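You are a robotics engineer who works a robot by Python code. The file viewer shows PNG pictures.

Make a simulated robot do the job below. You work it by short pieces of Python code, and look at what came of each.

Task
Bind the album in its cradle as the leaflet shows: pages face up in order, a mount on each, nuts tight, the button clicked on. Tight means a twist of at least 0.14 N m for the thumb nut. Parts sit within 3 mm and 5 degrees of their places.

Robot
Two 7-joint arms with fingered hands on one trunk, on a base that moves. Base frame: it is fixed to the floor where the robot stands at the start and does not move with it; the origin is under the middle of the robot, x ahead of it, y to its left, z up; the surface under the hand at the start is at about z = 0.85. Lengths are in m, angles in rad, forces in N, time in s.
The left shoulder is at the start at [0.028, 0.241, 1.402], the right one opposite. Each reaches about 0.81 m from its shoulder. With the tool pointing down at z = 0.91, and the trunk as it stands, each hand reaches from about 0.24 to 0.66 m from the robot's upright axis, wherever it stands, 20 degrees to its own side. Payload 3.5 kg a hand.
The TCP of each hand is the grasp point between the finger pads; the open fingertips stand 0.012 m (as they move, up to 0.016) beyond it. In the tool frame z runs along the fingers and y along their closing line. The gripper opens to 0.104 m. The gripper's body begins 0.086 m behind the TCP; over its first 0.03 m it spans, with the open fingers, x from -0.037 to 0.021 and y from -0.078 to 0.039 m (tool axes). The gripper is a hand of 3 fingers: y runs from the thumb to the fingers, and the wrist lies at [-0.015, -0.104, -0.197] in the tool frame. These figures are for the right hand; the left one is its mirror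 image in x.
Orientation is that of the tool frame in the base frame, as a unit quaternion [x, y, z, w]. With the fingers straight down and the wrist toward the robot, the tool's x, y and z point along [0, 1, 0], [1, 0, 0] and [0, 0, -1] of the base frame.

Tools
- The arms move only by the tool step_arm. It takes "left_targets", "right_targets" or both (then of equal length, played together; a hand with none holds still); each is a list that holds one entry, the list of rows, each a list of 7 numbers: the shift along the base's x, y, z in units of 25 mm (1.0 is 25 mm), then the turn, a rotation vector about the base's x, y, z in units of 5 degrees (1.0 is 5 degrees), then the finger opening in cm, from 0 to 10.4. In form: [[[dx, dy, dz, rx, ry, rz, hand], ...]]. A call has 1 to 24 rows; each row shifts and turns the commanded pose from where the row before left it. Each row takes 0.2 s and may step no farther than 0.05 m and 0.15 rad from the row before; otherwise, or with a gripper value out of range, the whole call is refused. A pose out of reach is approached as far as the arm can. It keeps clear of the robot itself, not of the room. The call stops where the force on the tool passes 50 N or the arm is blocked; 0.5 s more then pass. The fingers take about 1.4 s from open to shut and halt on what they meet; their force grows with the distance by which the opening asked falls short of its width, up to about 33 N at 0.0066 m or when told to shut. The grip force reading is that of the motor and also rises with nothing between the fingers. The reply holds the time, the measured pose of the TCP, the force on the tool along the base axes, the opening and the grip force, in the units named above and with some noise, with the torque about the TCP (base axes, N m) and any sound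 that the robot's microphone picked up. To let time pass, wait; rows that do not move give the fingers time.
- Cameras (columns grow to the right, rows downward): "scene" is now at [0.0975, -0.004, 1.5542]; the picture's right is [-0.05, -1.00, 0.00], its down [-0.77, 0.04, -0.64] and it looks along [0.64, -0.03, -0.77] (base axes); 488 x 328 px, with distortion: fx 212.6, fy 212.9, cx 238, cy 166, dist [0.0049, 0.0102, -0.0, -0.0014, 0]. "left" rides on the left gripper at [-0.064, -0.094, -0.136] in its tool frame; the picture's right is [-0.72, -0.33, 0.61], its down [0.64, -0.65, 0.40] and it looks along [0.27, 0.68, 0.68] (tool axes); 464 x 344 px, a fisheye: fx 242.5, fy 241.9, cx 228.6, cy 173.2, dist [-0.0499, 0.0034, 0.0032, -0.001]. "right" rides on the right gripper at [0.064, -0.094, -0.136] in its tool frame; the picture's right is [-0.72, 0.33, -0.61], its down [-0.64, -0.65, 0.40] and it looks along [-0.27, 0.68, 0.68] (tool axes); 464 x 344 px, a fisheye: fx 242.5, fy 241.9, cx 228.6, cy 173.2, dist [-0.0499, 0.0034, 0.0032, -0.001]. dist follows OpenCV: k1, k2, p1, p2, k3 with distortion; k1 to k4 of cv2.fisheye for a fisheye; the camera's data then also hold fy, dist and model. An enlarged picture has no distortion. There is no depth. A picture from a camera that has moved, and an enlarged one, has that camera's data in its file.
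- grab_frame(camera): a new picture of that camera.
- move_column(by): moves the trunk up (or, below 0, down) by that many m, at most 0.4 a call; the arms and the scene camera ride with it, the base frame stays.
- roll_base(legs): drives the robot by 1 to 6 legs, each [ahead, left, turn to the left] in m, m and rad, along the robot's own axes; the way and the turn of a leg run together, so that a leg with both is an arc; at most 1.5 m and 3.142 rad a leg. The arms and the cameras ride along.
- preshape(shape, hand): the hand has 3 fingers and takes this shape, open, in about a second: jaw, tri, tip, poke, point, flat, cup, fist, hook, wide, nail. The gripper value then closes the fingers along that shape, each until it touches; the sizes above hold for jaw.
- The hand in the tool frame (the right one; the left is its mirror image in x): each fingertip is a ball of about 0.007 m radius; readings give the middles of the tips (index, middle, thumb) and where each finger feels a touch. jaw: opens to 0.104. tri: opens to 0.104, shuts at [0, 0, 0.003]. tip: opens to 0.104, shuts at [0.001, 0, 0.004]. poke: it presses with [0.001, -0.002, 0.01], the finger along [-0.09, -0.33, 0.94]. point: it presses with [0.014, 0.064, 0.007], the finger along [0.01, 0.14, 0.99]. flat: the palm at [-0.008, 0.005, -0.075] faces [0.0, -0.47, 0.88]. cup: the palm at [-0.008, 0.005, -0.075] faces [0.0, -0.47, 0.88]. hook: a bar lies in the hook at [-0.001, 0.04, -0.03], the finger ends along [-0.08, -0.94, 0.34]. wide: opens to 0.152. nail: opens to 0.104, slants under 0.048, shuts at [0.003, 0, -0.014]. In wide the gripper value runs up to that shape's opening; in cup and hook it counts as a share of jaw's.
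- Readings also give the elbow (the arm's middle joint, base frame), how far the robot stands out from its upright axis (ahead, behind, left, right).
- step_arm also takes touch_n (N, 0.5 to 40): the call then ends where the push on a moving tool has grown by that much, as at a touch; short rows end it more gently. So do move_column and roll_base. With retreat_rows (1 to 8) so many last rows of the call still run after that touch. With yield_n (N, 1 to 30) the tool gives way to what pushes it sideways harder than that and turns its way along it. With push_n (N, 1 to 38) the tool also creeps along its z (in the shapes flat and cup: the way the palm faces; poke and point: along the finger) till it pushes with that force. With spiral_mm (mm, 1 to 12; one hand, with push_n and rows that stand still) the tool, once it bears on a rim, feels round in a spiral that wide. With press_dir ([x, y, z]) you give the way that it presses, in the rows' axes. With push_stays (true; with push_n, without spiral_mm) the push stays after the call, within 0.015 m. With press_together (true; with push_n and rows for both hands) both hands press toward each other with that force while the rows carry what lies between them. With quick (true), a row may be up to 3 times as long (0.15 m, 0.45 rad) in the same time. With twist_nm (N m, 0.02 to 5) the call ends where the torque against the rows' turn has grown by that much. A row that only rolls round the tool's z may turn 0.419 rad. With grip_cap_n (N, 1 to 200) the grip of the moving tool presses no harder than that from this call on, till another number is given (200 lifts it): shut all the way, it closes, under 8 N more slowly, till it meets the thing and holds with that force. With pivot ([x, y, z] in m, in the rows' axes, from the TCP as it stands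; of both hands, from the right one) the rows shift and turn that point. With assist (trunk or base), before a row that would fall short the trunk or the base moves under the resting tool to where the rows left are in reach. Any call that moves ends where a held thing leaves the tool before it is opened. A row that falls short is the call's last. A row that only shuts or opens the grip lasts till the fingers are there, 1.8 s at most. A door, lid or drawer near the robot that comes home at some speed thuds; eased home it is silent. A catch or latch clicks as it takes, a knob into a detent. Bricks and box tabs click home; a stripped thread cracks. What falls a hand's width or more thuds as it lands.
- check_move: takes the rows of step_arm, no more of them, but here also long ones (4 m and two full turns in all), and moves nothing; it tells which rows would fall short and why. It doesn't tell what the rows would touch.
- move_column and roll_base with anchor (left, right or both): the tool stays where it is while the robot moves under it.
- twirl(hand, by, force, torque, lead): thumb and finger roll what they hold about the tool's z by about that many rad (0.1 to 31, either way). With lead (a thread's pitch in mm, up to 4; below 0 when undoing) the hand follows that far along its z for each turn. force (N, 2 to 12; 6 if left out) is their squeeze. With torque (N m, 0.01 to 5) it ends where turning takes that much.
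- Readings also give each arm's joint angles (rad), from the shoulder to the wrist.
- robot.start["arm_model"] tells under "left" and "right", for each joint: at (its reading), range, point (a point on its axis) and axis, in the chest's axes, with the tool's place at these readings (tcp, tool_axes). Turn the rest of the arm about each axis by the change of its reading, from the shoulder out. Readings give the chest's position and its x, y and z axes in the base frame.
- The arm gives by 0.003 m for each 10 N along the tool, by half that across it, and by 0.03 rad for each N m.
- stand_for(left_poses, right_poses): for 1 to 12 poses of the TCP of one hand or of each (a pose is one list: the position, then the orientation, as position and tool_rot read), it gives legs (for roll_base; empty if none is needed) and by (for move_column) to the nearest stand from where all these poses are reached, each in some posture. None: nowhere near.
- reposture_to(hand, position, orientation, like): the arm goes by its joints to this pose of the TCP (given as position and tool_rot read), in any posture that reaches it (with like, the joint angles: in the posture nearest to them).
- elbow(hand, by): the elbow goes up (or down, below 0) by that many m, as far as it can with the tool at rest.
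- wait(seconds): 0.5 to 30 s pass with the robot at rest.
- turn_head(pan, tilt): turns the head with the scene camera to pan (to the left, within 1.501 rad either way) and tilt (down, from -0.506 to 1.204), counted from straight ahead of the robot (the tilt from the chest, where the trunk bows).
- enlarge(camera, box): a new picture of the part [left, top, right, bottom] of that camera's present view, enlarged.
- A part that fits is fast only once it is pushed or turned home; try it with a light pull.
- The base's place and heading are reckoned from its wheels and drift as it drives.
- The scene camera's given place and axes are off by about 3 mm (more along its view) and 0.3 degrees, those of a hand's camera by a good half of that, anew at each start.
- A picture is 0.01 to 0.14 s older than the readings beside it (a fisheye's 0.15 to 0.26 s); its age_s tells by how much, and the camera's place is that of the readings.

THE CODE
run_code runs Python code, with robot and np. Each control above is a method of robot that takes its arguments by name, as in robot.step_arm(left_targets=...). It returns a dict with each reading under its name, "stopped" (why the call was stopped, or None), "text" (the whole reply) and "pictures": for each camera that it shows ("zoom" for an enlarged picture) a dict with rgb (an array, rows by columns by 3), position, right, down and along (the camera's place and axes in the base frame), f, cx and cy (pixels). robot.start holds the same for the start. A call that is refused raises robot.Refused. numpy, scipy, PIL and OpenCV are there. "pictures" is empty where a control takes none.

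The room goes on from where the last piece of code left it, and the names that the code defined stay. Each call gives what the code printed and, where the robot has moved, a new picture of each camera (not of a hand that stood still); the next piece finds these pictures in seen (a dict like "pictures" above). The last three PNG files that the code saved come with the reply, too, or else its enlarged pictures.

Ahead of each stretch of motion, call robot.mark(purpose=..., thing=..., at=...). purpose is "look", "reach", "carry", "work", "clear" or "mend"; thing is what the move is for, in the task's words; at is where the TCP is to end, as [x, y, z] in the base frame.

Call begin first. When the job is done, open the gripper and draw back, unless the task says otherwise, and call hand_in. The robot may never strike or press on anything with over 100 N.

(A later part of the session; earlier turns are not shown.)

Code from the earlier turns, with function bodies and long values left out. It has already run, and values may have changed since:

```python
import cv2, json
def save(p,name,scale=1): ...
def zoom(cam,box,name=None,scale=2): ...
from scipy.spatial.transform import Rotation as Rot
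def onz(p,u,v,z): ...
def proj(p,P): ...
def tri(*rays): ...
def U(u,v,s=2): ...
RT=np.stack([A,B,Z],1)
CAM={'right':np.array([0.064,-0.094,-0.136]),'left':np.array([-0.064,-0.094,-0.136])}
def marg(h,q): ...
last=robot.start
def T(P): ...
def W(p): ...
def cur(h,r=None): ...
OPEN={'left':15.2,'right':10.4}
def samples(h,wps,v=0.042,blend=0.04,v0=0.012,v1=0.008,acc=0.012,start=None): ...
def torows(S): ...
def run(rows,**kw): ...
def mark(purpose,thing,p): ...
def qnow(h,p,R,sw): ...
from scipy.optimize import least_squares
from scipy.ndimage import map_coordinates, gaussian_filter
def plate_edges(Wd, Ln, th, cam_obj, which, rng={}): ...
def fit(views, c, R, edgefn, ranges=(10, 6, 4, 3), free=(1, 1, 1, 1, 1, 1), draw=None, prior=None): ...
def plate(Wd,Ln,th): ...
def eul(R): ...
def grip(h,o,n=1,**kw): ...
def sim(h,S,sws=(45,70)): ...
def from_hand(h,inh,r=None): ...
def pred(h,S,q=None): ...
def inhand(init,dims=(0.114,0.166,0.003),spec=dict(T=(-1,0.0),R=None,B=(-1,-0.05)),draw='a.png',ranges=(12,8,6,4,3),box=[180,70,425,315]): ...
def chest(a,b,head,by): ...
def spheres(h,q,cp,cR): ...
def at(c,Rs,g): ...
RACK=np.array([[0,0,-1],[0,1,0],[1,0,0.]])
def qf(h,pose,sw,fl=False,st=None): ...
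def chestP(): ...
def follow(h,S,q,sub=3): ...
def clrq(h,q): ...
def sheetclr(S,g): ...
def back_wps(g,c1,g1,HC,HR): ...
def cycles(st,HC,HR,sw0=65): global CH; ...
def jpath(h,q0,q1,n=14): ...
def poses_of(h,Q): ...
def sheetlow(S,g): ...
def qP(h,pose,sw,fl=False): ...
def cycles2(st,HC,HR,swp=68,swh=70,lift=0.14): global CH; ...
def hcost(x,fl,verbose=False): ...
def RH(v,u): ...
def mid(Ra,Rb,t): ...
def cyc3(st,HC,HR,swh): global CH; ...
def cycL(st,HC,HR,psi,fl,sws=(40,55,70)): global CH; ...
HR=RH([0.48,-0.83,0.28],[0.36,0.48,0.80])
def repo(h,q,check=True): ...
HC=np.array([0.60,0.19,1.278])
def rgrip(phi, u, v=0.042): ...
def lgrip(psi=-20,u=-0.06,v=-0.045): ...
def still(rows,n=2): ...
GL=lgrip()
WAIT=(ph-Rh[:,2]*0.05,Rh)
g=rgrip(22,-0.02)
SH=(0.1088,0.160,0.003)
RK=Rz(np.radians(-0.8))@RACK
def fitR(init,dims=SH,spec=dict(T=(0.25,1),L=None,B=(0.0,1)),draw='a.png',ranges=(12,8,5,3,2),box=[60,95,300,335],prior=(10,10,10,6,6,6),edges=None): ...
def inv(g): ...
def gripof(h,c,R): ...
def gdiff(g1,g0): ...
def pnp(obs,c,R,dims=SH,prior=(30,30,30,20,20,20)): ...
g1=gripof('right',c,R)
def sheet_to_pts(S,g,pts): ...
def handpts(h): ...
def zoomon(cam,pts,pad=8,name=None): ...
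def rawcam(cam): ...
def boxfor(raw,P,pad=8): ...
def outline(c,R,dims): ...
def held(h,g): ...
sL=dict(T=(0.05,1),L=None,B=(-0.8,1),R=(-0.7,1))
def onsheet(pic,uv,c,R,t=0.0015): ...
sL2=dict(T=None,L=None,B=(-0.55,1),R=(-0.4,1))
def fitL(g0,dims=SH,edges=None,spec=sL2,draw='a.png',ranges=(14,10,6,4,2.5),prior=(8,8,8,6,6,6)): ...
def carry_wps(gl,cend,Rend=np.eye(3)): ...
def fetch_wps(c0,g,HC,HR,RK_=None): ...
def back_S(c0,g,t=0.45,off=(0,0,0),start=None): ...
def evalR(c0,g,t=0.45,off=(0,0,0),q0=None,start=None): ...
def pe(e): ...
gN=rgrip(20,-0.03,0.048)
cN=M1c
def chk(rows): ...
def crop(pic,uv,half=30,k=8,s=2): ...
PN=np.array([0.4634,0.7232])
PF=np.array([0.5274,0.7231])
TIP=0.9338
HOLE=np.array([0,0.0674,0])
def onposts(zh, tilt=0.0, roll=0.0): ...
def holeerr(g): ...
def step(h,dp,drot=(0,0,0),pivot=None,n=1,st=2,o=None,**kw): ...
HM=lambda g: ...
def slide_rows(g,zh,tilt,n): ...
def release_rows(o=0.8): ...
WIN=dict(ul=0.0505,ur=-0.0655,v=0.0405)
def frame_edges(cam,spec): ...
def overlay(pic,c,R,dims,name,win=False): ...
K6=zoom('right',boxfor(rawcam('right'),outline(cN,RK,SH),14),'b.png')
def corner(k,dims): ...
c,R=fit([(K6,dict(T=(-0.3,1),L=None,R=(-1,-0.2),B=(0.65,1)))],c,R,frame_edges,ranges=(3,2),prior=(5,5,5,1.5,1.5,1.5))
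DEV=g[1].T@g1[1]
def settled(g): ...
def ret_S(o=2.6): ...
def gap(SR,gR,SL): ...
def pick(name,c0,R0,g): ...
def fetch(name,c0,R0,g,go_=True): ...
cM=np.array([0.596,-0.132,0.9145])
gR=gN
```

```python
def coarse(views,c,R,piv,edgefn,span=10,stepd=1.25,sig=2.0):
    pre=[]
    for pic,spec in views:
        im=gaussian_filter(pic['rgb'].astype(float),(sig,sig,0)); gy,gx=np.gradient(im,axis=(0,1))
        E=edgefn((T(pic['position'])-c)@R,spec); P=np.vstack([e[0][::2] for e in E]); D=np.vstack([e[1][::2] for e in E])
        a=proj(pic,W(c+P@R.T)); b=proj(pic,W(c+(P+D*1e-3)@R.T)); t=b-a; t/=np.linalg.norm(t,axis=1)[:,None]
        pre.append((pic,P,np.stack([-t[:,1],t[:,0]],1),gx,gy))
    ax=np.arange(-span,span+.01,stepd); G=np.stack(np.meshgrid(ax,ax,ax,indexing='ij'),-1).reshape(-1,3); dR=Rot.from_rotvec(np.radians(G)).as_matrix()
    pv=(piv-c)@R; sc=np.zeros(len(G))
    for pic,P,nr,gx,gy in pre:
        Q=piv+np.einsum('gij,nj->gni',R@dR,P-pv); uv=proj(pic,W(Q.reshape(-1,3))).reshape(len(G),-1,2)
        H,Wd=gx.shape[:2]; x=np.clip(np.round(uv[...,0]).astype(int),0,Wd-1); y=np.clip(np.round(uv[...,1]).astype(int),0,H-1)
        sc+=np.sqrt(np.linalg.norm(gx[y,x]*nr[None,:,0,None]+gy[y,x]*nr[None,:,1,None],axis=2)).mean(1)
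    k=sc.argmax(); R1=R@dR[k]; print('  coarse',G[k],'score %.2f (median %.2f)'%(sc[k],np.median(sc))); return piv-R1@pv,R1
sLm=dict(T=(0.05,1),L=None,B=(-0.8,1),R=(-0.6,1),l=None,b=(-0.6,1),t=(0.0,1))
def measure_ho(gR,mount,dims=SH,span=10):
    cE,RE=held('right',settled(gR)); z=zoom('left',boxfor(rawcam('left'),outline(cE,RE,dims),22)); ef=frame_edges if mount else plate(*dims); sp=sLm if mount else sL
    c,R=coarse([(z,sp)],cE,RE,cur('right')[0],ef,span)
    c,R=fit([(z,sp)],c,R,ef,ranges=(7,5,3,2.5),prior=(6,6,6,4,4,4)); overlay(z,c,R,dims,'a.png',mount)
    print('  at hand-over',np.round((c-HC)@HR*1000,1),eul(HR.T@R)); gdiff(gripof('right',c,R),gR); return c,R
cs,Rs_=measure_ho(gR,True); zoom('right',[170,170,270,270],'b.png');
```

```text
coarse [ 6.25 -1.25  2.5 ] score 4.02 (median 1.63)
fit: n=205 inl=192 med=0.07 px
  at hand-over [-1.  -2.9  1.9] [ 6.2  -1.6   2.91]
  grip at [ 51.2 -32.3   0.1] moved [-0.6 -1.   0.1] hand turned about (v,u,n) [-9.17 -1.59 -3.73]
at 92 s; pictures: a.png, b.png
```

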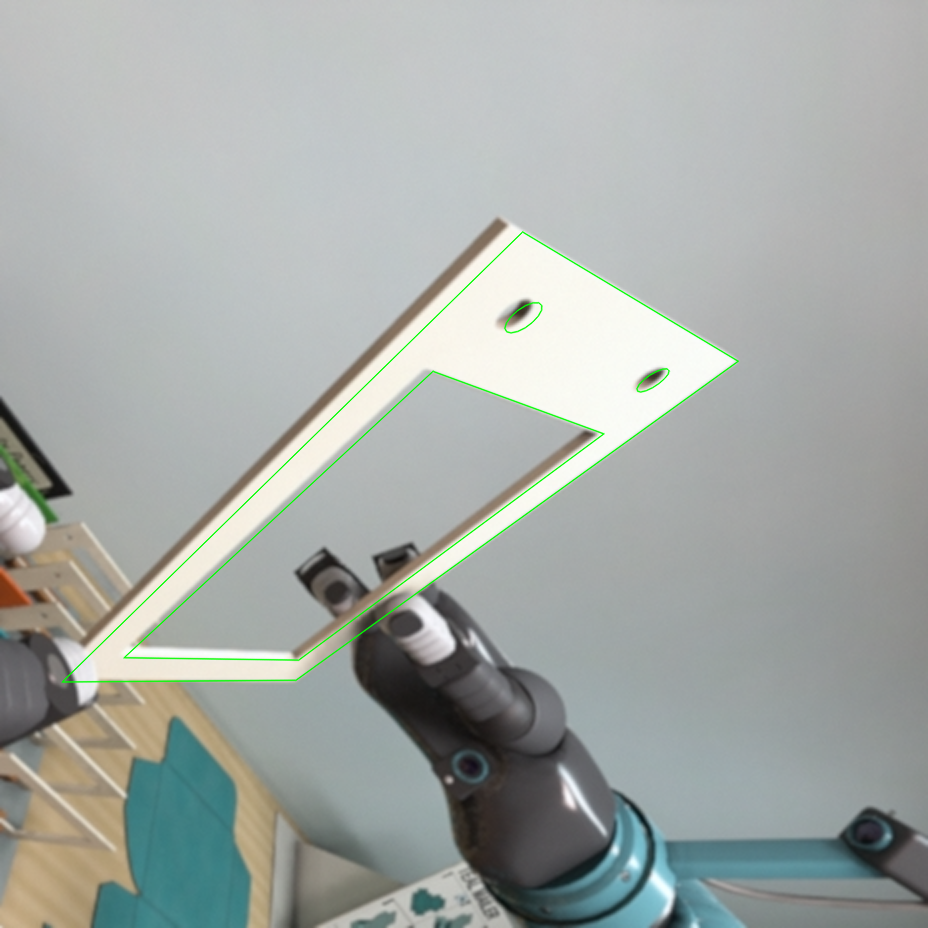

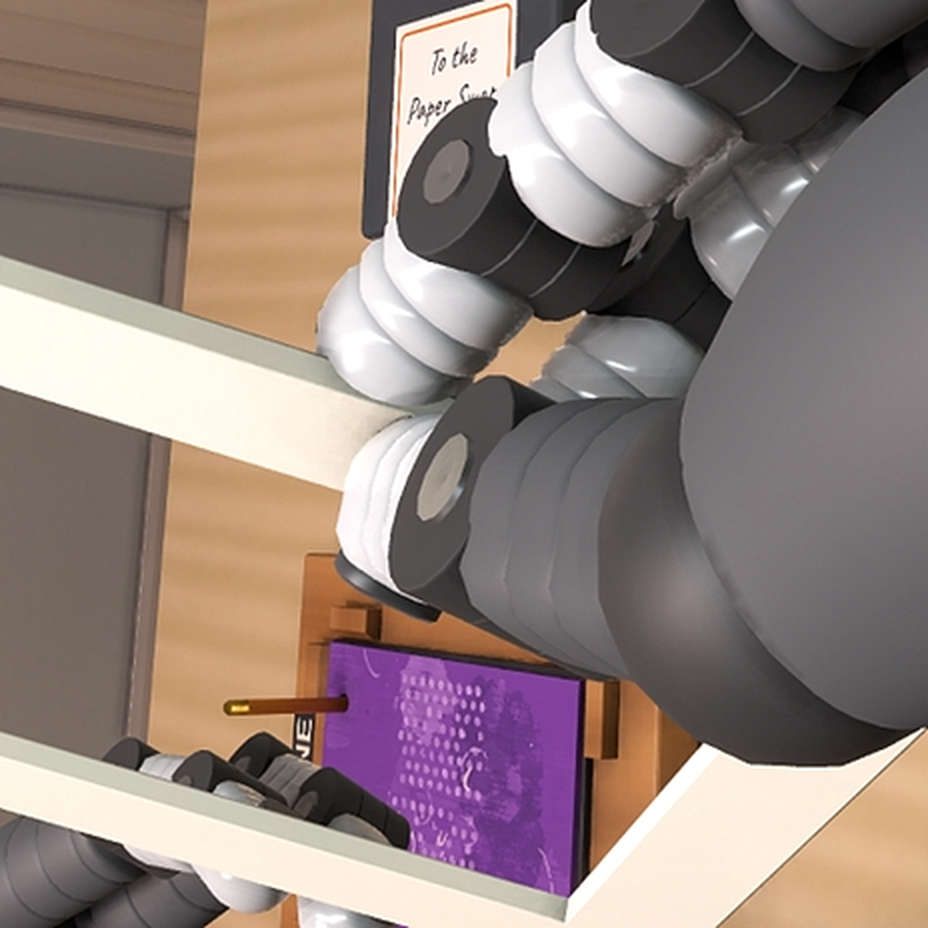

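```python
def mkedges(dims,win=False):
    w,l,th=dims
    def f(cam,spec):
        E=[]; s=np.sign(cam[2])
        for k,rg in spec.items():
            lo,hi=rg or (-1,1); N=40 if k in 'TBLR' else 26; t=np.linspace(lo*0.95,hi*0.95,N); o=np.ones(N)
            if k in 'TB': sg=1 if k=='T' else -1; P=np.stack([o*sg*w/2,t*l/2,o*s*th/2],1); D=[0,1.,0]; fc=cam[0]*sg>w/2
            elif k in 'LR': sg=1 if k=='L' else -1; P=np.stack([t*w/2,o*sg*l/2,o*s*th/2],1); D=[1.,0,0]; fc=cam[1]*sg>l/2
            elif k in 'tb': sg=1 if k=='t' else -1; P=np.stack([o*sg*WIN['v'],(WIN['ul']+WIN['ur'])/2+t*(WIN['ul']-WIN['ur'])/2,o*s*th/2],1); D=[0,1.,0]; fc=cam[0]*sg<WIN['v']
            else: u=WIN['ul'] if k=='l' else WIN['ur']; P=np.stack([t*WIN['v'],o*u,o*s*th/2],1); D=[1.,0,0]; fc=cam[1]<u if k=='l' else cam[1]>u
            E.append((P,np.tile(D,(N,1)),P-[0,0,s*th*fc]))
        return E
    return f
def find2(pic,Pw,Dw,P2w,rg):
    if '_sm' not in pic: pic['_sm']=gaussian_filter(pic['rgb'].astype(float),(1,1,0))
    im=pic['_sm']; a=proj(pic,Pw); t=proj(pic,Pw+Dw*1e-3)-a; t/=np.linalg.norm(t,axis=1)[:,None]; nr=np.stack([-t[:,1],t[:,0]],1); a2=proj(pic,P2w)
    s=np.arange(-rg-.5,rg+.51,0.25); H,Wd=im.shape[:2]
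    def prof(a):
        G=0
        for off in (-1.5,0,1.5):
            xy=a[:,None]+s[None,:,None]*nr[:,None]+off*t[:,None]
            G=G+np.stack([map_coordinates(im[...,c],[xy[...,1],xy[...,0]],order=1,mode='nearest') for c in range(3)],-1)/3
        return np.linalg.norm(G[:,4:]-G[:,:-4],axis=2)
    g1_,g2_=prof(a),prof(a2); ss=s[2:-2]; k=(np.sqrt(g1_)+np.sqrt(g2_)).argmax(1); i=np.arange(len(k)); two=g2_[i,k]>g1_[i,k]
    g=np.where(two[:,None],g2_,g1_)*(np.abs(ss[None]-ss[k][:,None])<1.6); gm=g.max(1); wv=np.clip(g-0.75*gm[:,None],0,None); so=(wv*ss).sum(1)/(wv.sum(1)+1e-9)
    e=np.where(two[:,None],a2,a)+so[:,None]*nr
    ok=(gm>3)&(k>0)&(k<len(ss)-1)&(a[:,0]>3)&(a[:,0]<Wd-4)&(a[:,1]>3)&(a[:,1]<H-4)
    return e,nr,ok,two
def fit2(views,c,R,ef,ranges=(7,5,3,2.5),prior=(6,6,6,4,4,4),piv=None):
    c=np.array(c,float); c0,R0=c.copy(),R.copy(); pv=np.zeros(3) if piv is None else (piv-c)@R
    for rg in ranges:
        obs=[]
        for pic,spec in views:
            E=ef((T(pic['position'])-c)@R,spec); P,D,P2=[np.vstack([e[j] for e in E]) for j in range(3)]
            e,nr,ok,two=find2(pic,W(c+P@R.T),D@R.T@RT.T,W(c+P2@R.T),rg); obs.append((pic,np.where(two[:,None],P2,P)[ok],e[ok],nr[ok]))
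        def pose(x): RR=R@Rot.from_rotvec(x[3:]*0.01).as_matrix(); return c+R@(pv+x[:3]*1e-3)-RR@pv,RR
        def res(x):
            cc,RR=pose(x); o=[((proj(p,W(cc+P@RR.T))-e)*nr).sum(1) for p,P,e,nr in obs]; o=np.concatenate(o); fs=max(0.4,rg/5)
            o=np.sign(o)*fs*np.sqrt(np.log1p((o/fs)**2))
            return np.r_[o,np.r_[(cc+RR@pv-c0-R0@pv)@R0*1e3,np.degrees(Rot.from_matrix(R0.T@RR).as_rotvec())]/np.array(prior)*2]
        s=least_squares(res,np.zeros(6),x_scale=1.0,diff_step=None); c,R=pose(s.x)
    rr=s.fun[:-6]; global FITQ; FITQ=(np.abs(rr)<0.45).sum()/sum(len(e[0]) for pic,spec in views for e in ef(np.ones(3),spec))
    print('  fit: n=%d good=%.2f med=%.2f px'%(len(rr),FITQ,np.median(np.abs(rr)))); return c,R
def coarse(views,c,R,piv,edgefn,span=10,stepd=1.25,sig=2.0):
    pre=[]
    for pic,spec in views:
        im=gaussian_filter(pic['rgb'].astype(float),(sig,sig,0)); gy,gx=np.gradient(im,axis=(0,1))
        E=edgefn((T(pic['position'])-c)@R,spec); P=np.vstack([e[j][::3] for e in E for j in (0,2)]); D=np.vstack([e[1][::3] for e in E for j in (0,2)])
        a=proj(pic,W(c+P@R.T)); b=proj(pic,W(c+(P+D*1e-3)@R.T)); t=b-a; t/=np.linalg.norm(t,axis=1)[:,None]
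        pre.append((pic,P,np.stack([-t[:,1],t[:,0]],1),gx,gy))
    ax=np.arange(-span,span+.01,stepd); G=np.stack(np.meshgrid(ax,ax,ax,indexing='ij'),-1).reshape(-1,3); dR=Rot.from_rotvec(np.radians(G)).as_matrix()
    pv=(piv-c)@R; sc=np.zeros(len(G))
    for pic,P,nr,gx,gy in pre:
        Q=piv+np.einsum('gij,nj->gni',R@dR,P-pv); uv=proj(pic,W(Q.reshape(-1,3))).reshape(len(G),-1,2)
        H,Wd=gx.shape[:2]; x=np.clip(np.round(uv[...,0]).astype(int),0,Wd-1); y=np.clip(np.round(uv[...,1]).astype(int),0,H-1)
        sc+=np.sqrt(np.linalg.norm(gx[y,x]*nr[None,:,0,None]+gy[y,x]*nr[None,:,1,None],axis=2)).mean(1)
    k=sc.argmax(); R1=R@dR[k]; print('  coarse',G[k],'score %.2f (median %.2f)'%(sc[k],np.median(sc))); return piv-R1@pv,R1
WIN=dict(ul=0.050,ur=-0.0652,v=0.0403)
def measure_ho(gR,mount,dims=SH,span=11,name='a.png'):
    cE,RE=held('right',settled(gR)); z=zoom('left',boxfor(rawcam('left'),outline(cE,RE,dims),22)); ef=mkedges(dims); sp=sLm if mount else sL
    c,R=coarse([(z,sp)],cE,RE,cur('right')[0],ef,span)
    c,R=fit2([(z,sp)],c,R,ef,ranges=(9,6,4,2.5),piv=cur('right')[0],prior=(5,5,3,4,4,4)); overlay(z,c,R,dims,name,mount)
    print('  at hand-over',np.round((c-HC)@HR*1000,1),eul(HR.T@R)); gdiff(gripof('right',c,R),gR); return c,R
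cs,Rs_=measure_ho(gR,True)
```

```text
coarse [ 6.5  -3.5   2.75] score 4.24 (median 1.66)
  fit: n=238 good=0.76 med=0.15 px
  at hand-over [-3.6 -2.8  1.7] [ 6.21 -2.7   2.93]
  grip at [ 53.7 -32.6  -0.8] moved [ 1.9 -1.3 -0.8] hand turned about (v,u,n) [-9.19 -0.49 -3.71]
at 92 s; pictures: a.png
```

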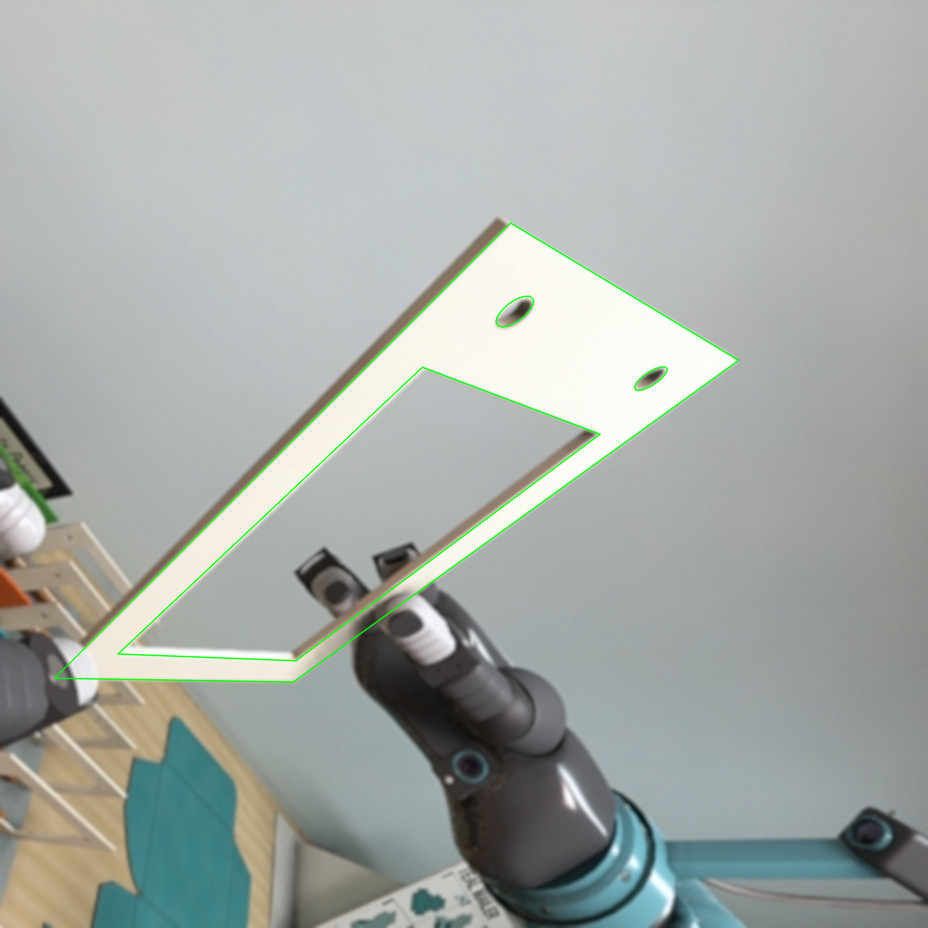

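```python
def fitL(g0,mount,dims=SH,span=0,name='a.png',ranges=(9,6,4,2.5)):
    cE,RE=held('left',g0); z=zoom('left',boxfor(rawcam('left'),outline(cE,RE,dims),16)); ef=mkedges(dims)
    sp=dict(sL2,**(dict(l=None,b=(-0.3,1),t=None) if mount else {}))
    if span: cE,RE=coarse([(z,sp)],cE,RE,cur('left')[0],ef,span,span/7)
    c,R=fit2([(z,sp)],cE,RE,ef,ranges=ranges,piv=cur('left')[0],prior=(2,2,1,4,4,4)); g=gripof('left',c,R); gdiff(g,g0)
    if name: overlay(z,c,R,dims,name,mount)
    return g
def take(name,cs,Rs_,mount,dims=SH):
    gl=lgrip(-20,-dims[1]/2+0.02,-dims[0]/2+(0.0082 if mount else 0.0094)); pL,RL=at(cs,Rs_,gl)
    SL=samples('left',[(pL-RL[:,2]*0.022,RL,2.4),(pL,RL,2.2)],v=0.018,v0=0.008,v1=0.005,acc=0.006,blend=0.01); Q=pred('left',SL)
    assert min(marg('left',q) for q in Q)>0.1 and min(clrq('left',q) for q in Q)>0.02
    mark('carry',name,pL); r=run({'left':torows(SL)}); assert not r['stopped']
    print('  off target mm (v,u,n)',np.round((cur('left')[0]-pL)@Rs_*1000,1))
    r=grip('left',0.0,grip_cap_n=20); t=r.get('left_touch'); assert t is not None and not r['stopped']
    return gl
def letgo(name):
    pr,Rr=cur('right'); mark('clear',name,pr-Rr[:,2]*0.03); OPEN['right']=2.2
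    return run({'right':[[0,0,0,0,0,0,2.2]]+still(torows(samples('right',[(pr-Rr[:,2]*0.03,Rr)],v=0.02)),1)})
gl=take('mount',cs,Rs_,True); print(last['left_touch'])
r=letgo('mount'); gl1=fitL(gl,True,span=8)
```

```text
left rows 6 sw [69, 67, 64, 63, 62, 62] 62 marg 0.28 clr 52 end [ 1.12  0.06 -1.29  1.71 -2.58  0.58 -0.68] err 0.0000
t=93.4 stopped: None ['right_touch: [[0.0088, -0.0003, 0.0025], [-0.011, 0.0009, 0.0032], [0.0012, -0.0026, 0.0034]]']
  left p [0.5579 0.202  1.2101] F [0.  0.2 0.7] M [-0.   -0.02  0.03] open 0.0219 grip 0.0 sw 61 marg 0.27 clr 53
  off target mm (v,u,n) [ 1.1 -0.2  1.3]
t=94.8 stopped: None ['left_touch: [[-0.0063, 0.0021, 0.0031], [0.0112, -0.0001, 0.0027], [0.0002, -0.0018, 0.0032]]', 'right_touch: [[0.0073, 0.0, 0.0039], [-0.0112, 0.0014, 0.0023], [0.0015, -0.003, 0.0032]]']
  left p [0.5578 0.2018 1.2101] F [ 0.8 -1.3  0.1] M [0.02 0.01 0.02] open 0.0004 grip 20.1 sw 61 marg 0.27 clr 53
[[-0.0063, 0.0021, 0.0031], [0.0112, -0.0001, 0.0027], [0.0002, -0.0018, 0.0032]]
t=97.1 stopped: None ['left_touch: [[-0.0038, 0.0016, 0.0036], [0.0112, 0.0006, 0.0026], [0.0009, -0.002, 0.0023]]']
  right p [0.6217 0.1009 1.2663] F [0.3 0.5 0. ] M [-0.01  0.02  0.  ] open 0.0211 grip 0.0 sw 38 marg 0.46 clr 119
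  coarse [-8.     -0.      4.5714] score 2.78 (median 1.38)
  fit: n=237 good=0.65 med=0.31 px
  grip at [-47.7 -56.    1.3] moved [2.2 2.7 1.3] hand turned about (v,u,n) [ 8.88  1.45 -1.98]
at 97 s; pictures: scene, right, left, a.png
```

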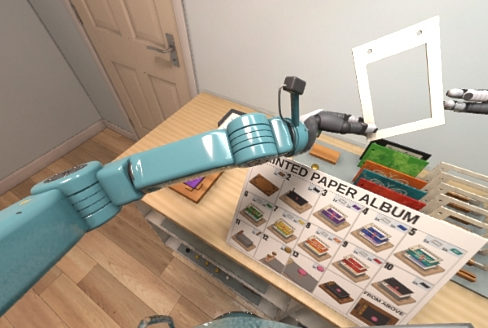

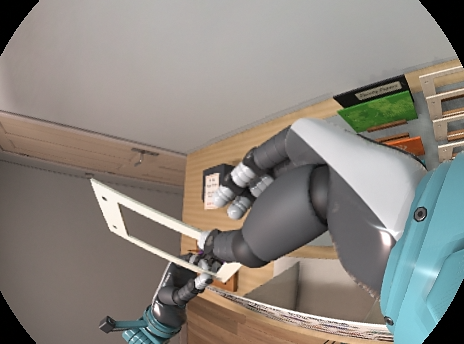

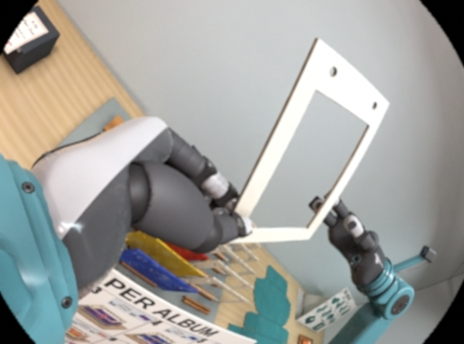

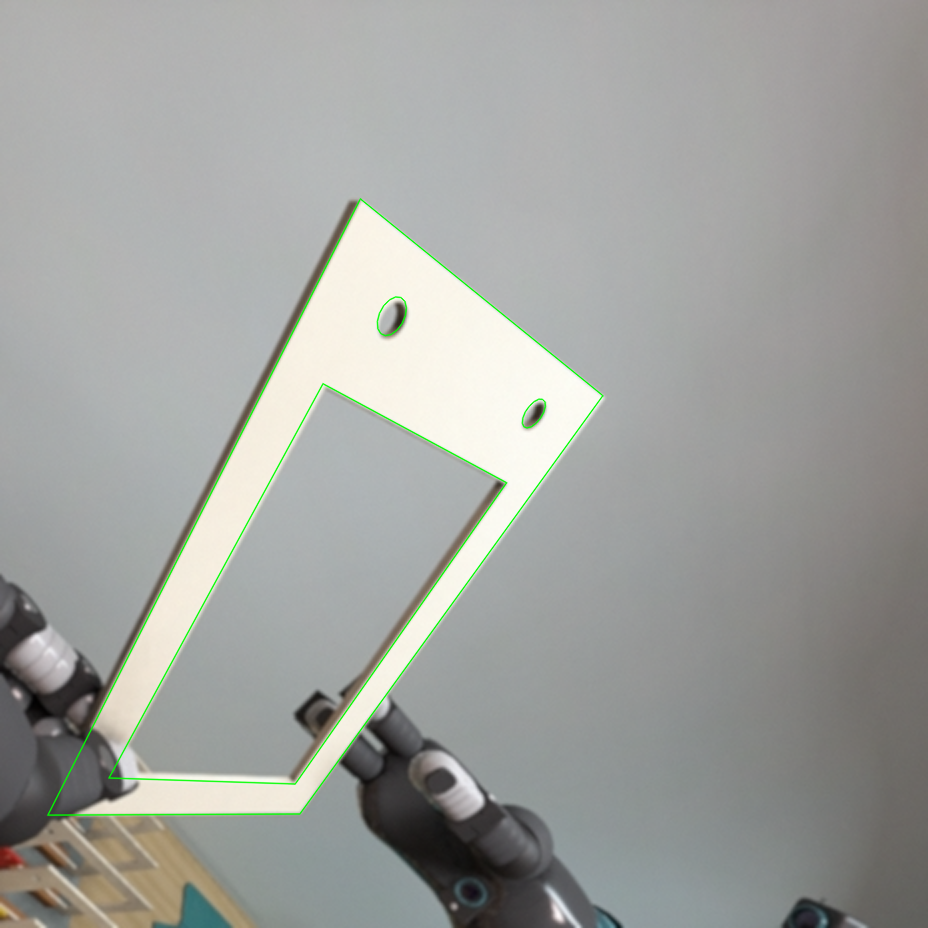

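```python
print(last['left_fingertips'],last['left_touch'],last['left_opening'],last['left_finger_force'])
c,R=held('left',gl1); pl,Rl=cur('left')
print('tips in sheet axes (mm)',np.round(((pl+np.array(last['left_fingertips'])@Rl.T)-c)@R*1000,1))
print('touch in sheet axes (mm)',np.round(((pl+np.array(last['left_touch'])@Rl.T)-c)@R*1000,1))
zoom('left',[205,175,285,255],'a.png'); zoom('right',[165,240,245,320],'b.png'); zoom('scene',[335,100,416,155],'c.png');
```

```text
[[-0.0039, 0.005, 0.003], [0.0113, 0.0048, 0.0041], [0.0012, -0.0065, 0.0019]] [[-0.0038, 0.0016, 0.0036], [0.0112, 0.0006, 0.0026], [0.0009, -0.002, 0.0023]] 0.0002 20.1
tips in sheet axes (mm) [[-43.6 -52.7  -3.4]
 [-48.3 -67.1  -5.3]
 [-46.3 -58.8   7.4]]
touch in sheet axes (mm) [[-43.  -53.6  -0.1]
 [-49.5 -67.1  -1. ]
 [-45.9 -57.9   2.9]]
at 97 s; pictures: a.png, b.png, c.png
```

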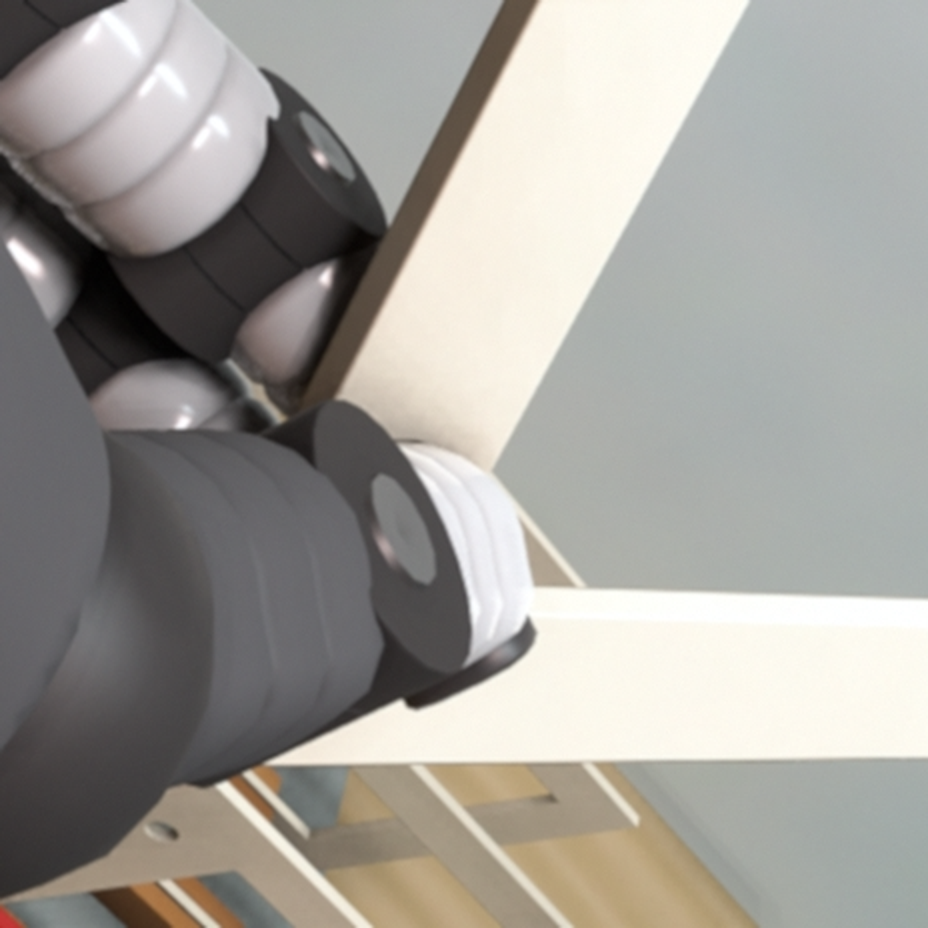

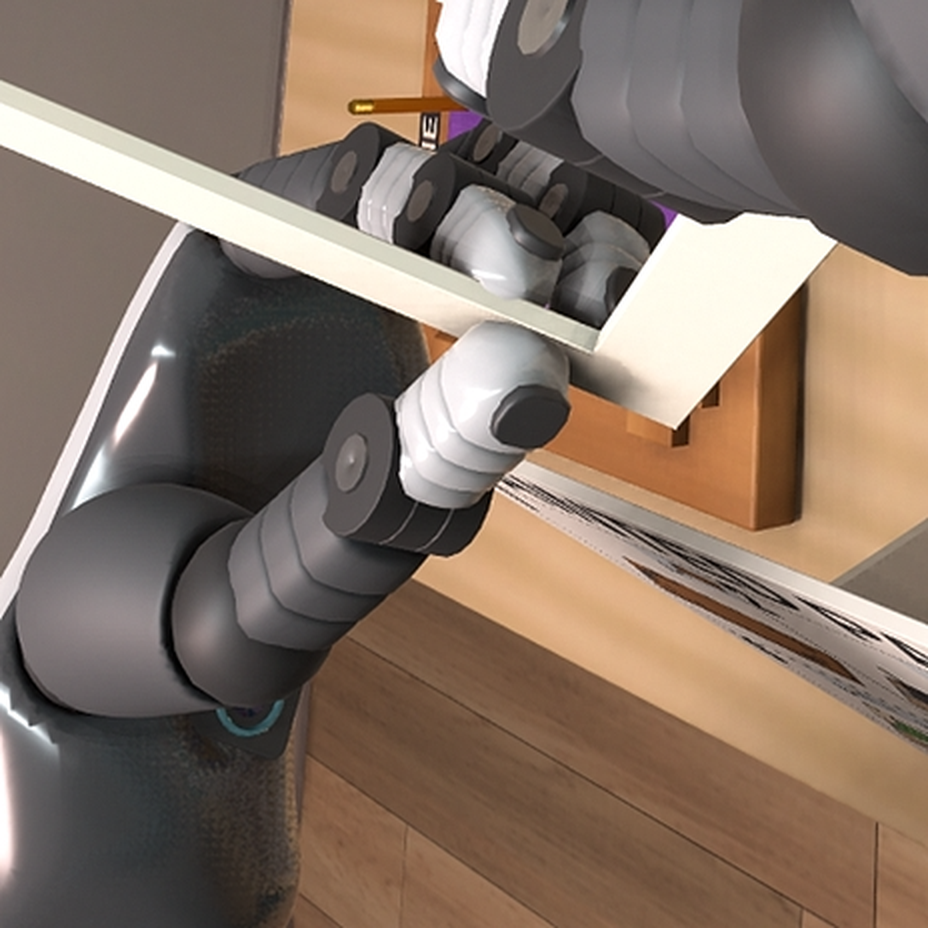

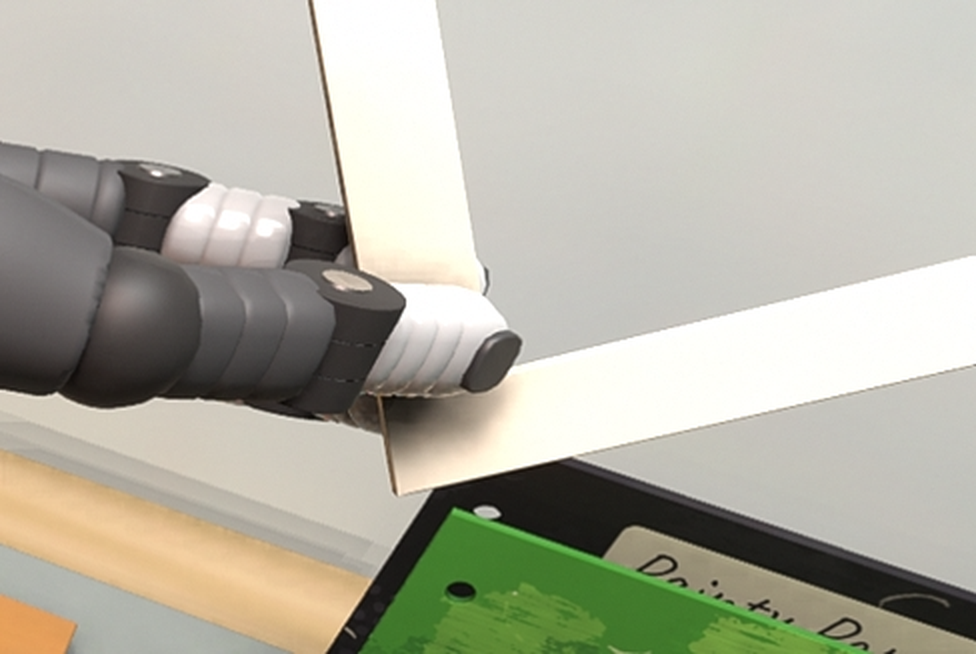

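```python
def tips(g):
    c,R=held('left',g); pl,Rl=cur('left'); print('  tips in sheet axes (mm)',np.round(((pl+np.array(last['left_fingertips'])@Rl.T)-c)@R*1000,1).tolist())
r=run({'left':[[0,0,0,0,0,0,0.0]]*3},grip_cap_n=10); print(last['left_fingertips'])
gl2=fitL(gl1,True,span=8); tips(gl2); gdiff(gl2,gl)
```

```text
t=98.2 stopped: None ['left_touch: [[-0.0065, 0.0015, 0.0034], [0.0112, 0.0011, 0.0026], [0.0004, -0.0024, 0.0031]]']
  left p [0.5579 0.202  1.2099] F [-0.2 -0.3  0.8] M [ 0.   -0.01  0.  ] open 0.0002 grip 10.5 sw 61 marg 0.27 clr 53
[[-0.0059, 0.0058, 0.004], [0.0113, 0.0061, 0.003], [0.0015, -0.0061, 0.0018]]
  coarse [ 6.8571 -4.5714 -0.    ] score 4.22 (median 1.53)
  fit: n=238 good=0.77 med=0.18 px
  grip at [-48.4 -55.7   1.3] moved [-0.6  0.3  0.1] hand turned about (v,u,n) [-6.57  5.29 -0.62]
  tips in sheet axes (mm) [[-43.1, -51.5, -4.9], [-50.8, -67.0, -5.0], [-46.6, -58.0, 7.2]]
  grip at [-48.4 -55.7   1.3] moved [1.6 3.  1.3] hand turned about (v,u,n) [ 2.23  6.56 -3.08]
at 98 s; pictures: scene, a.png
```

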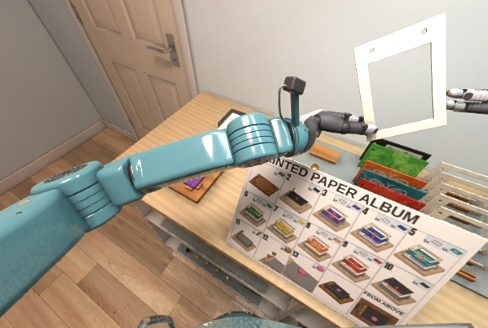

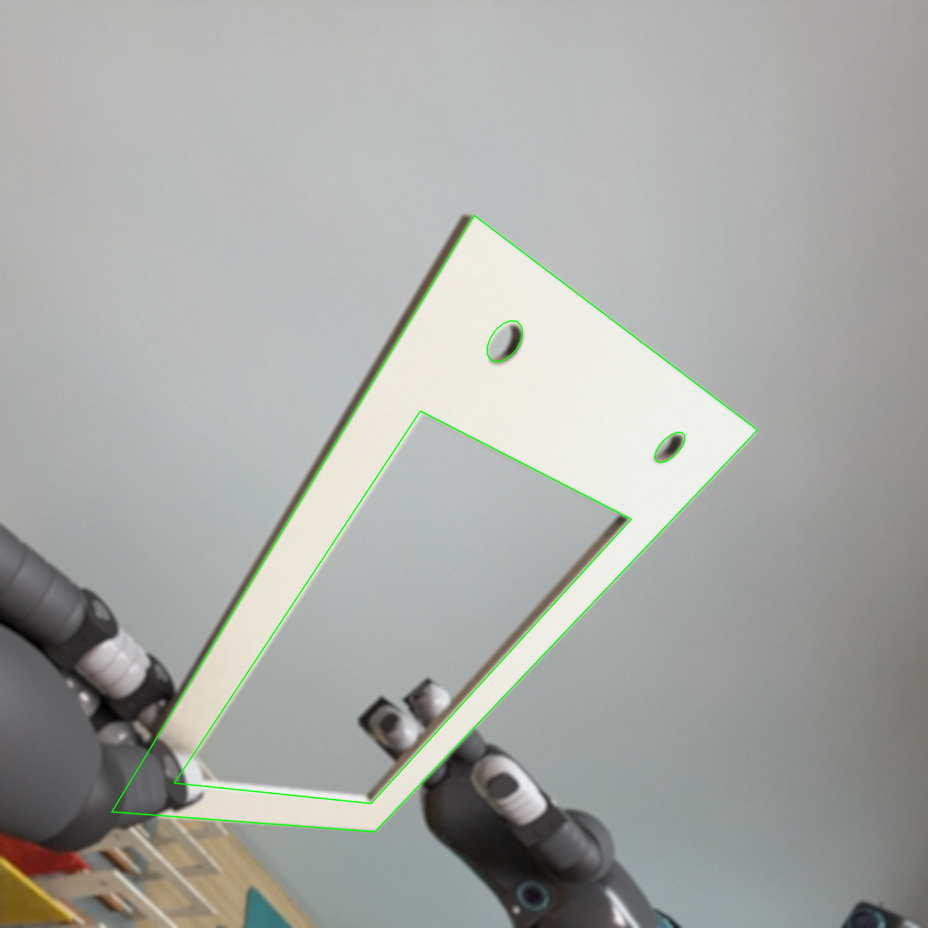

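```python
def fingers(h,o):
    s=1 if h=='right' else -1; d=o/200; S=[]
    for x0,x1 in ((0.006,0.009),(-0.011,-0.013)):
        J=np.array([[x0,0.007+d,0.004],[x0,0.0155+0.9*d,-0.008],[(x0+x1)/2,0.032+0.6*d,-0.032],[x1,0.0233,-0.076]]); r=[0.007,0.009,0.010,0.011]
        for i in range(3):
            for t in (0,0.33,0.66): S.append((J[i]+(J[i+1]-J[i])*t,r[i] if t==0 else min(r[i],r[i+1])))
    J=np.array([[0,-0.008-d,0.003],[0,-0.022-0.8*d,-0.017],[0,-0.036-0.4*d,-0.047],[0,-0.035,-0.08]]); r=[0.007,0.01,0.012,0.021]
    for i in range(3):
        for t in (0,0.5): S.append((J[i]+(J[i+1]-J[i])*t,r[i]))
    S.append((J[3],0.021)); S.append((np.array([-0.005,0,-0.1]),0.03))
    return np.array([p*[s,1,1] for p,_ in S]),np.array([r for _,r in S])
RACKC={nm:np.array([0.591+0.0402*i,0.057-0.00065*i,0.9155]) for i,nm in enumerate(['blue','yellow','red','teal','orange','purple','green','cover'])}
for i in range(7): RACKC['m%d'%(i+1)]=np.array([0.596+0.0443*i,-0.132-0.0006*i,0.9135])
GONE={'purple','m1'}
def rackclr(pose,o,skip):
    P,r=fingers('right',o); P=pose[0]+P@pose[1].T; out={}
    for nm,c in RACKC.items():
        if nm in GONE or nm==skip: continue
        d=np.abs((P-c)@RK)-[0.055,0.08,0.0015]; out[nm]=(np.linalg.norm(np.clip(d,0,None),axis=1)-r).min()
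    k=sorted(out,key=out.get)[:2]; return [(n,round(1000*out[n],1)) for n in k]
for phi,u,v in ((50,-0.064,0.042),(48,-0.066,0.044),(45,-0.068,0.044),(52,-0.066,0.044)):
    g_=rgrip(phi,u,v); print(phi,u,v,[rackclr(at(RACKC['blue'],RK,g_),o,'blue') for o in (2.2,1.4)],pe(evalR(RACKC['blue'],g_,0.45,(0,-0.02,-0.03))))
```

```text
50 -0.064 0.042 [[('yellow', np.float64(1.1)), ('m2', np.float64(5.5))], [('yellow', np.float64(3.7)), ('m2', np.float64(7.4))]] marg 0.24 clr 21 sheet 80 sw pick 36 ho 23 j2max 0.88 elbow>1.94 rows (11, 17)
48 -0.066 0.044 [[('yellow', np.float64(2.5)), ('m2', np.float64(5.6))], [('yellow', np.float64(5.1)), ('m2', np.float64(7.5))]] marg 0.26 clr 18 sheet 80 sw pick 37 ho 24 j2max 0.88 elbow>1.96 rows (11, 17)
45 -0.068 0.044 [[('yellow', np.float64(2.8)), ('m2', np.float64(5.9))], [('yellow', np.float64(5.4)), ('m2', np.float64(7.7))]] marg 0.28 clr 12 sheet 80 sw pick 38 ho 26 j2max 0.89 elbow>2.00 rows (12, 17)
52 -0.066 0.044 [[('yellow', np.float64(2.0)), ('m2', np.float64(4.3))], [('yellow', np.float64(4.7)), ('m2', np.float64(6.4))]] marg 0.24 clr 28 sheet 80 sw pick 35 ho 22 j2max 0.88 elbow>1.91 rows (11, 17)
at 98 s; pictures: none, as the robot has not moved
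```

```python
def back_S(c0,g,t=0.45,off=(0,0,0),start=None,o=1.8):
    p0,R0=start or cur('right'); ph,Rh=at(c0+[0,0,0.04],RK,g)
    pm=np.array([0.5*(max(ph[0],0.62)+p0[0])+0.01,0.6*ph[1]+0.4*p0[1],1.2])+off
    return samples('right',[(pm,mid(Rh,R0,t),o),(ph+[0,0,0.05],mid(Rh,R0,0.05),o),(ph,Rh,o)],blend=0.06,start=start)
def carry(name,gl,SR,above=0.022):
    cend,Rend=onposts(TIP+above); SL=samples('left',carry_wps(gl,cend,Rend),blend=0.08,v1=0.005); QL=pred('left',SL); rows={'left':still(torows(SL),3)}
    ok=min(clrq('left',q) for q in QL)>0.02 and min(marg('left',q) for q in QL)>0.1 and sheetclr(SL,gl)>0.03
    if SR is not None:
        QR=pred('right',SR); rows['right']=still(torows(SR)); ok=ok and min(clrq('right',q) for q in QR)>0.015
    assert ok and chk(rows)
    mark('carry',name,at(*onposts(0.90,8),gl)[0]); r=run(rows); assert not r['stopped']
gB=rgrip(50,-0.066,0.0445)
carry('mount',gl2,back_S(RACKC['blue'],gB,0.45,(0,-0.02,-0.03),o=1.5),0.026)
gl3=fitL(gl2,True,span=8); tips(gl3); holeerr(gl3)
```

```text
left rows 18 sw [61, 61, 62, 62, 63, 64, 67, 69, 70] 70 marg 0.29 clr 54 end [ 0.71  0.79 -1.    1.62 -1.81  0.71 -0.51] err 0.0001
right rows 11 sw [38, 37, 37, 36, 36, 36, 37, 37, 37, 37, 37] 37 marg 0.40 clr 27 end [-0.45  0.29  0.94  2.04  1.35 -1.15  0.25] err 0.0000
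['every row is in reach']
t=102.6 stopped: None ['left_touch: [[-0.006, 0.0011, 0.0043], [0.0105, 0.0008, 0.0023], [0.0, -0.0017, 0.003]]']
  left p [0.4451 0.6011 0.9599] F [-0.7 -0.1 -0.2] M [-0.03 -0.   -0.04] open 0.0002 grip 10.0 sw 70 marg 0.90 clr 195
  right p [ 0.5898 -0.0096  1.0029] F [ 0.9 -0.3  1.4] M [ 0.02 -0.05 -0.01] open 0.0155 grip 0.1 sw 37 marg 0.47 clr 26
  coarse [-0.      2.2857 -2.2857] score 4.67 (median 2.05)
  fit: n=238 good=0.73 med=0.19 px
  grip at [-49.8 -55.5   1. ] moved [-1.4  0.1 -0.3] hand turned about (v,u,n) [ 0.12 -2.61  1.68]
  tips in sheet axes (mm) [[-44.3, -51.2, -5.0], [-49.9, -65.6, -5.3], [-46.1, -56.7, 7.5]]
holes minus tips (mm): near [ 2.9  0.2 24.6] far [ 2.8 -1.5 21.9] tilt [ 0.16  2.41 -1.66]
at 103 s; pictures: scene, right, left, a.png
```

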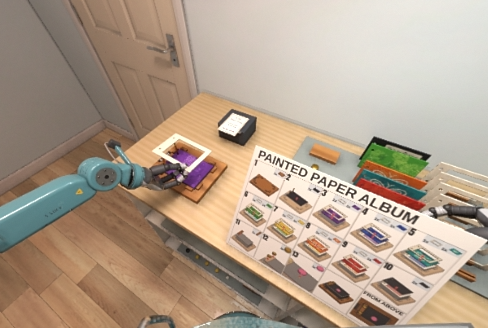

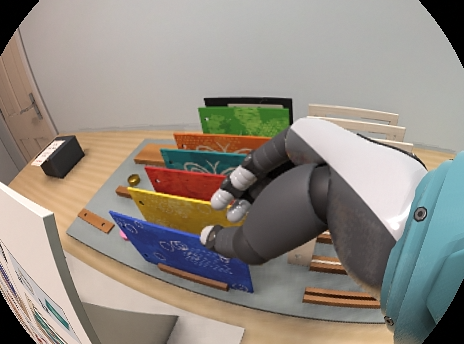

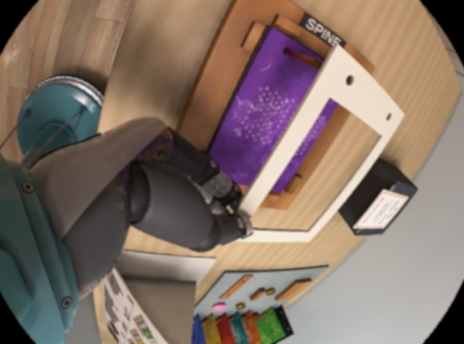

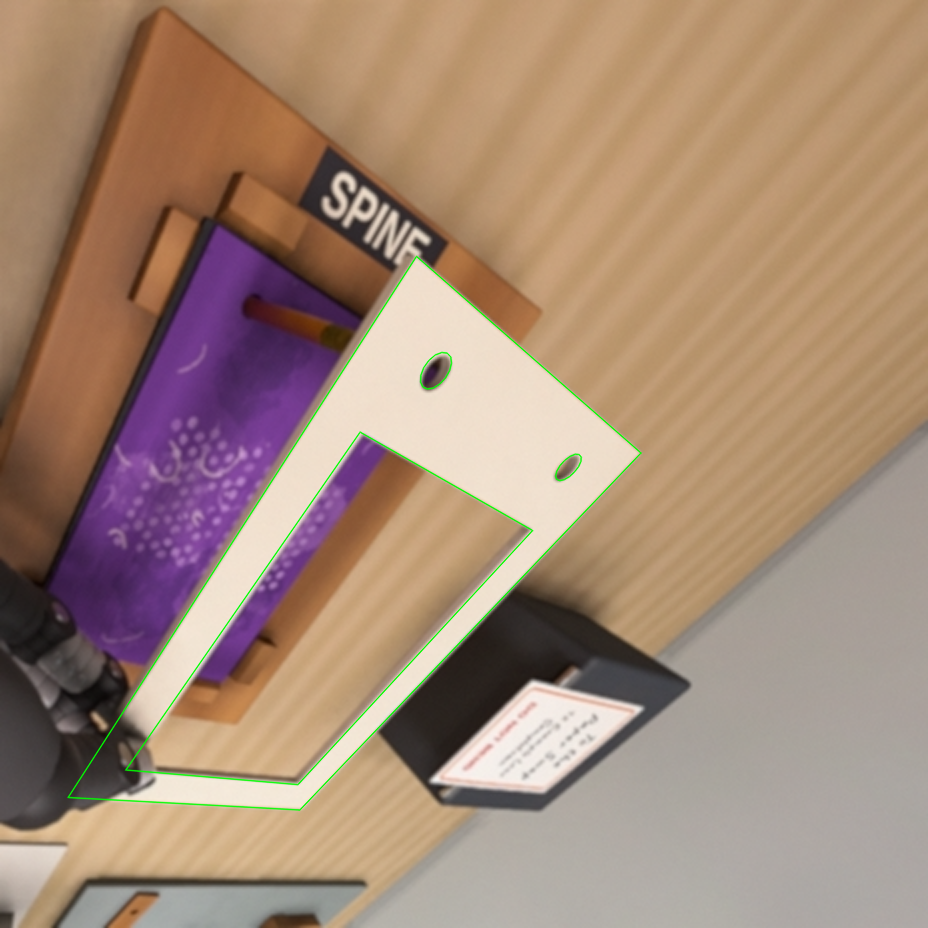

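```python
def stereo(g,mount,dims=SH,name=None):
    c,R=held('left',g); z=zoom('scene',boxfor(rawcam('scene'),outline(c,R,dims),14)); sp=dict(T=None,L=None,R=(-0.3,1),B=(0.15,1),**(dict(l=None,t=None) if mount else {}))
    cs,Rs=fit2([(z,sp)],c,R,mkedges(dims),ranges=(7,4,2.5),prior=(3,3,3,1.5,1.5,1.5)); camL=np.array(rawcam('left')['position']); out=[]
    if name: overlay(z,cs,Rs,dims,name,mount)
    for s,P in ((-1,PN),(1,PF)):
        hv=HOLE+[s*0.032,0,0]; d1=W(c+R@hv)-camL; d2=W(cs+Rs@hv)-z['position']
        X,e=tri((camL,d1/np.linalg.norm(d1)),(z['position'],d2/np.linalg.norm(d2))); out.append((T(X)-np.r_[P,TIP])*1000)
    print('stereo (mm): near',np.round(out[0],1),'far',np.round(out[1],1)); return np.array(out)
def align(g,zh=0.006,de=(0,0,0)):
    c,R=onposts(TIP+zh); return run({'left':still(torows(samples('left',[at(c-np.array(de)*1e-3,R,g)],v=0.012,v0=0.008,v1=0.004,acc=0.004)),2)})
r=align(gl3)
gl4=fitL(gl3,True,span=3); e=holeerr(gl4); es=stereo(gl4,True,name='b.png')
```

```text
t=103.7 stopped: None ['left_touch: [[-0.0064, 0.0012, 0.0037], [0.01, 0.0013, 0.004], [0.0, -0.0014, 0.0031]]']
  left p [0.4474 0.5997 0.9409] F [ 0.2 -0.3 -0.6] M [-0.04  0.01  0.02] open 0.0002 grip 9.9 sw 70 marg 0.94 clr 194
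  coarse [-1.2857  0.8571 -0.    ] score 4.94 (median 2.95)
  fit: n=238 good=0.74 med=0.22 px
  grip at [-50.1 -55.4   0.5] moved [-0.3  0.1 -0.5] hand turned about (v,u,n) [ 1.95 -1.   -0.29]
holes minus tips (mm): near [ 1.6 -0.7  2.1] far [ 1.6 -0.4  0.7] tilt [-1.89  1.25  0.2 ]
  fit: n=212 good=0.61 med=0.35 px
stereo (mm): near [ 0.8 -0.7  3.6] far [ 1.3 -0.2  1.4]
at 104 s; pictures: scene, left, a.png, b.png
```

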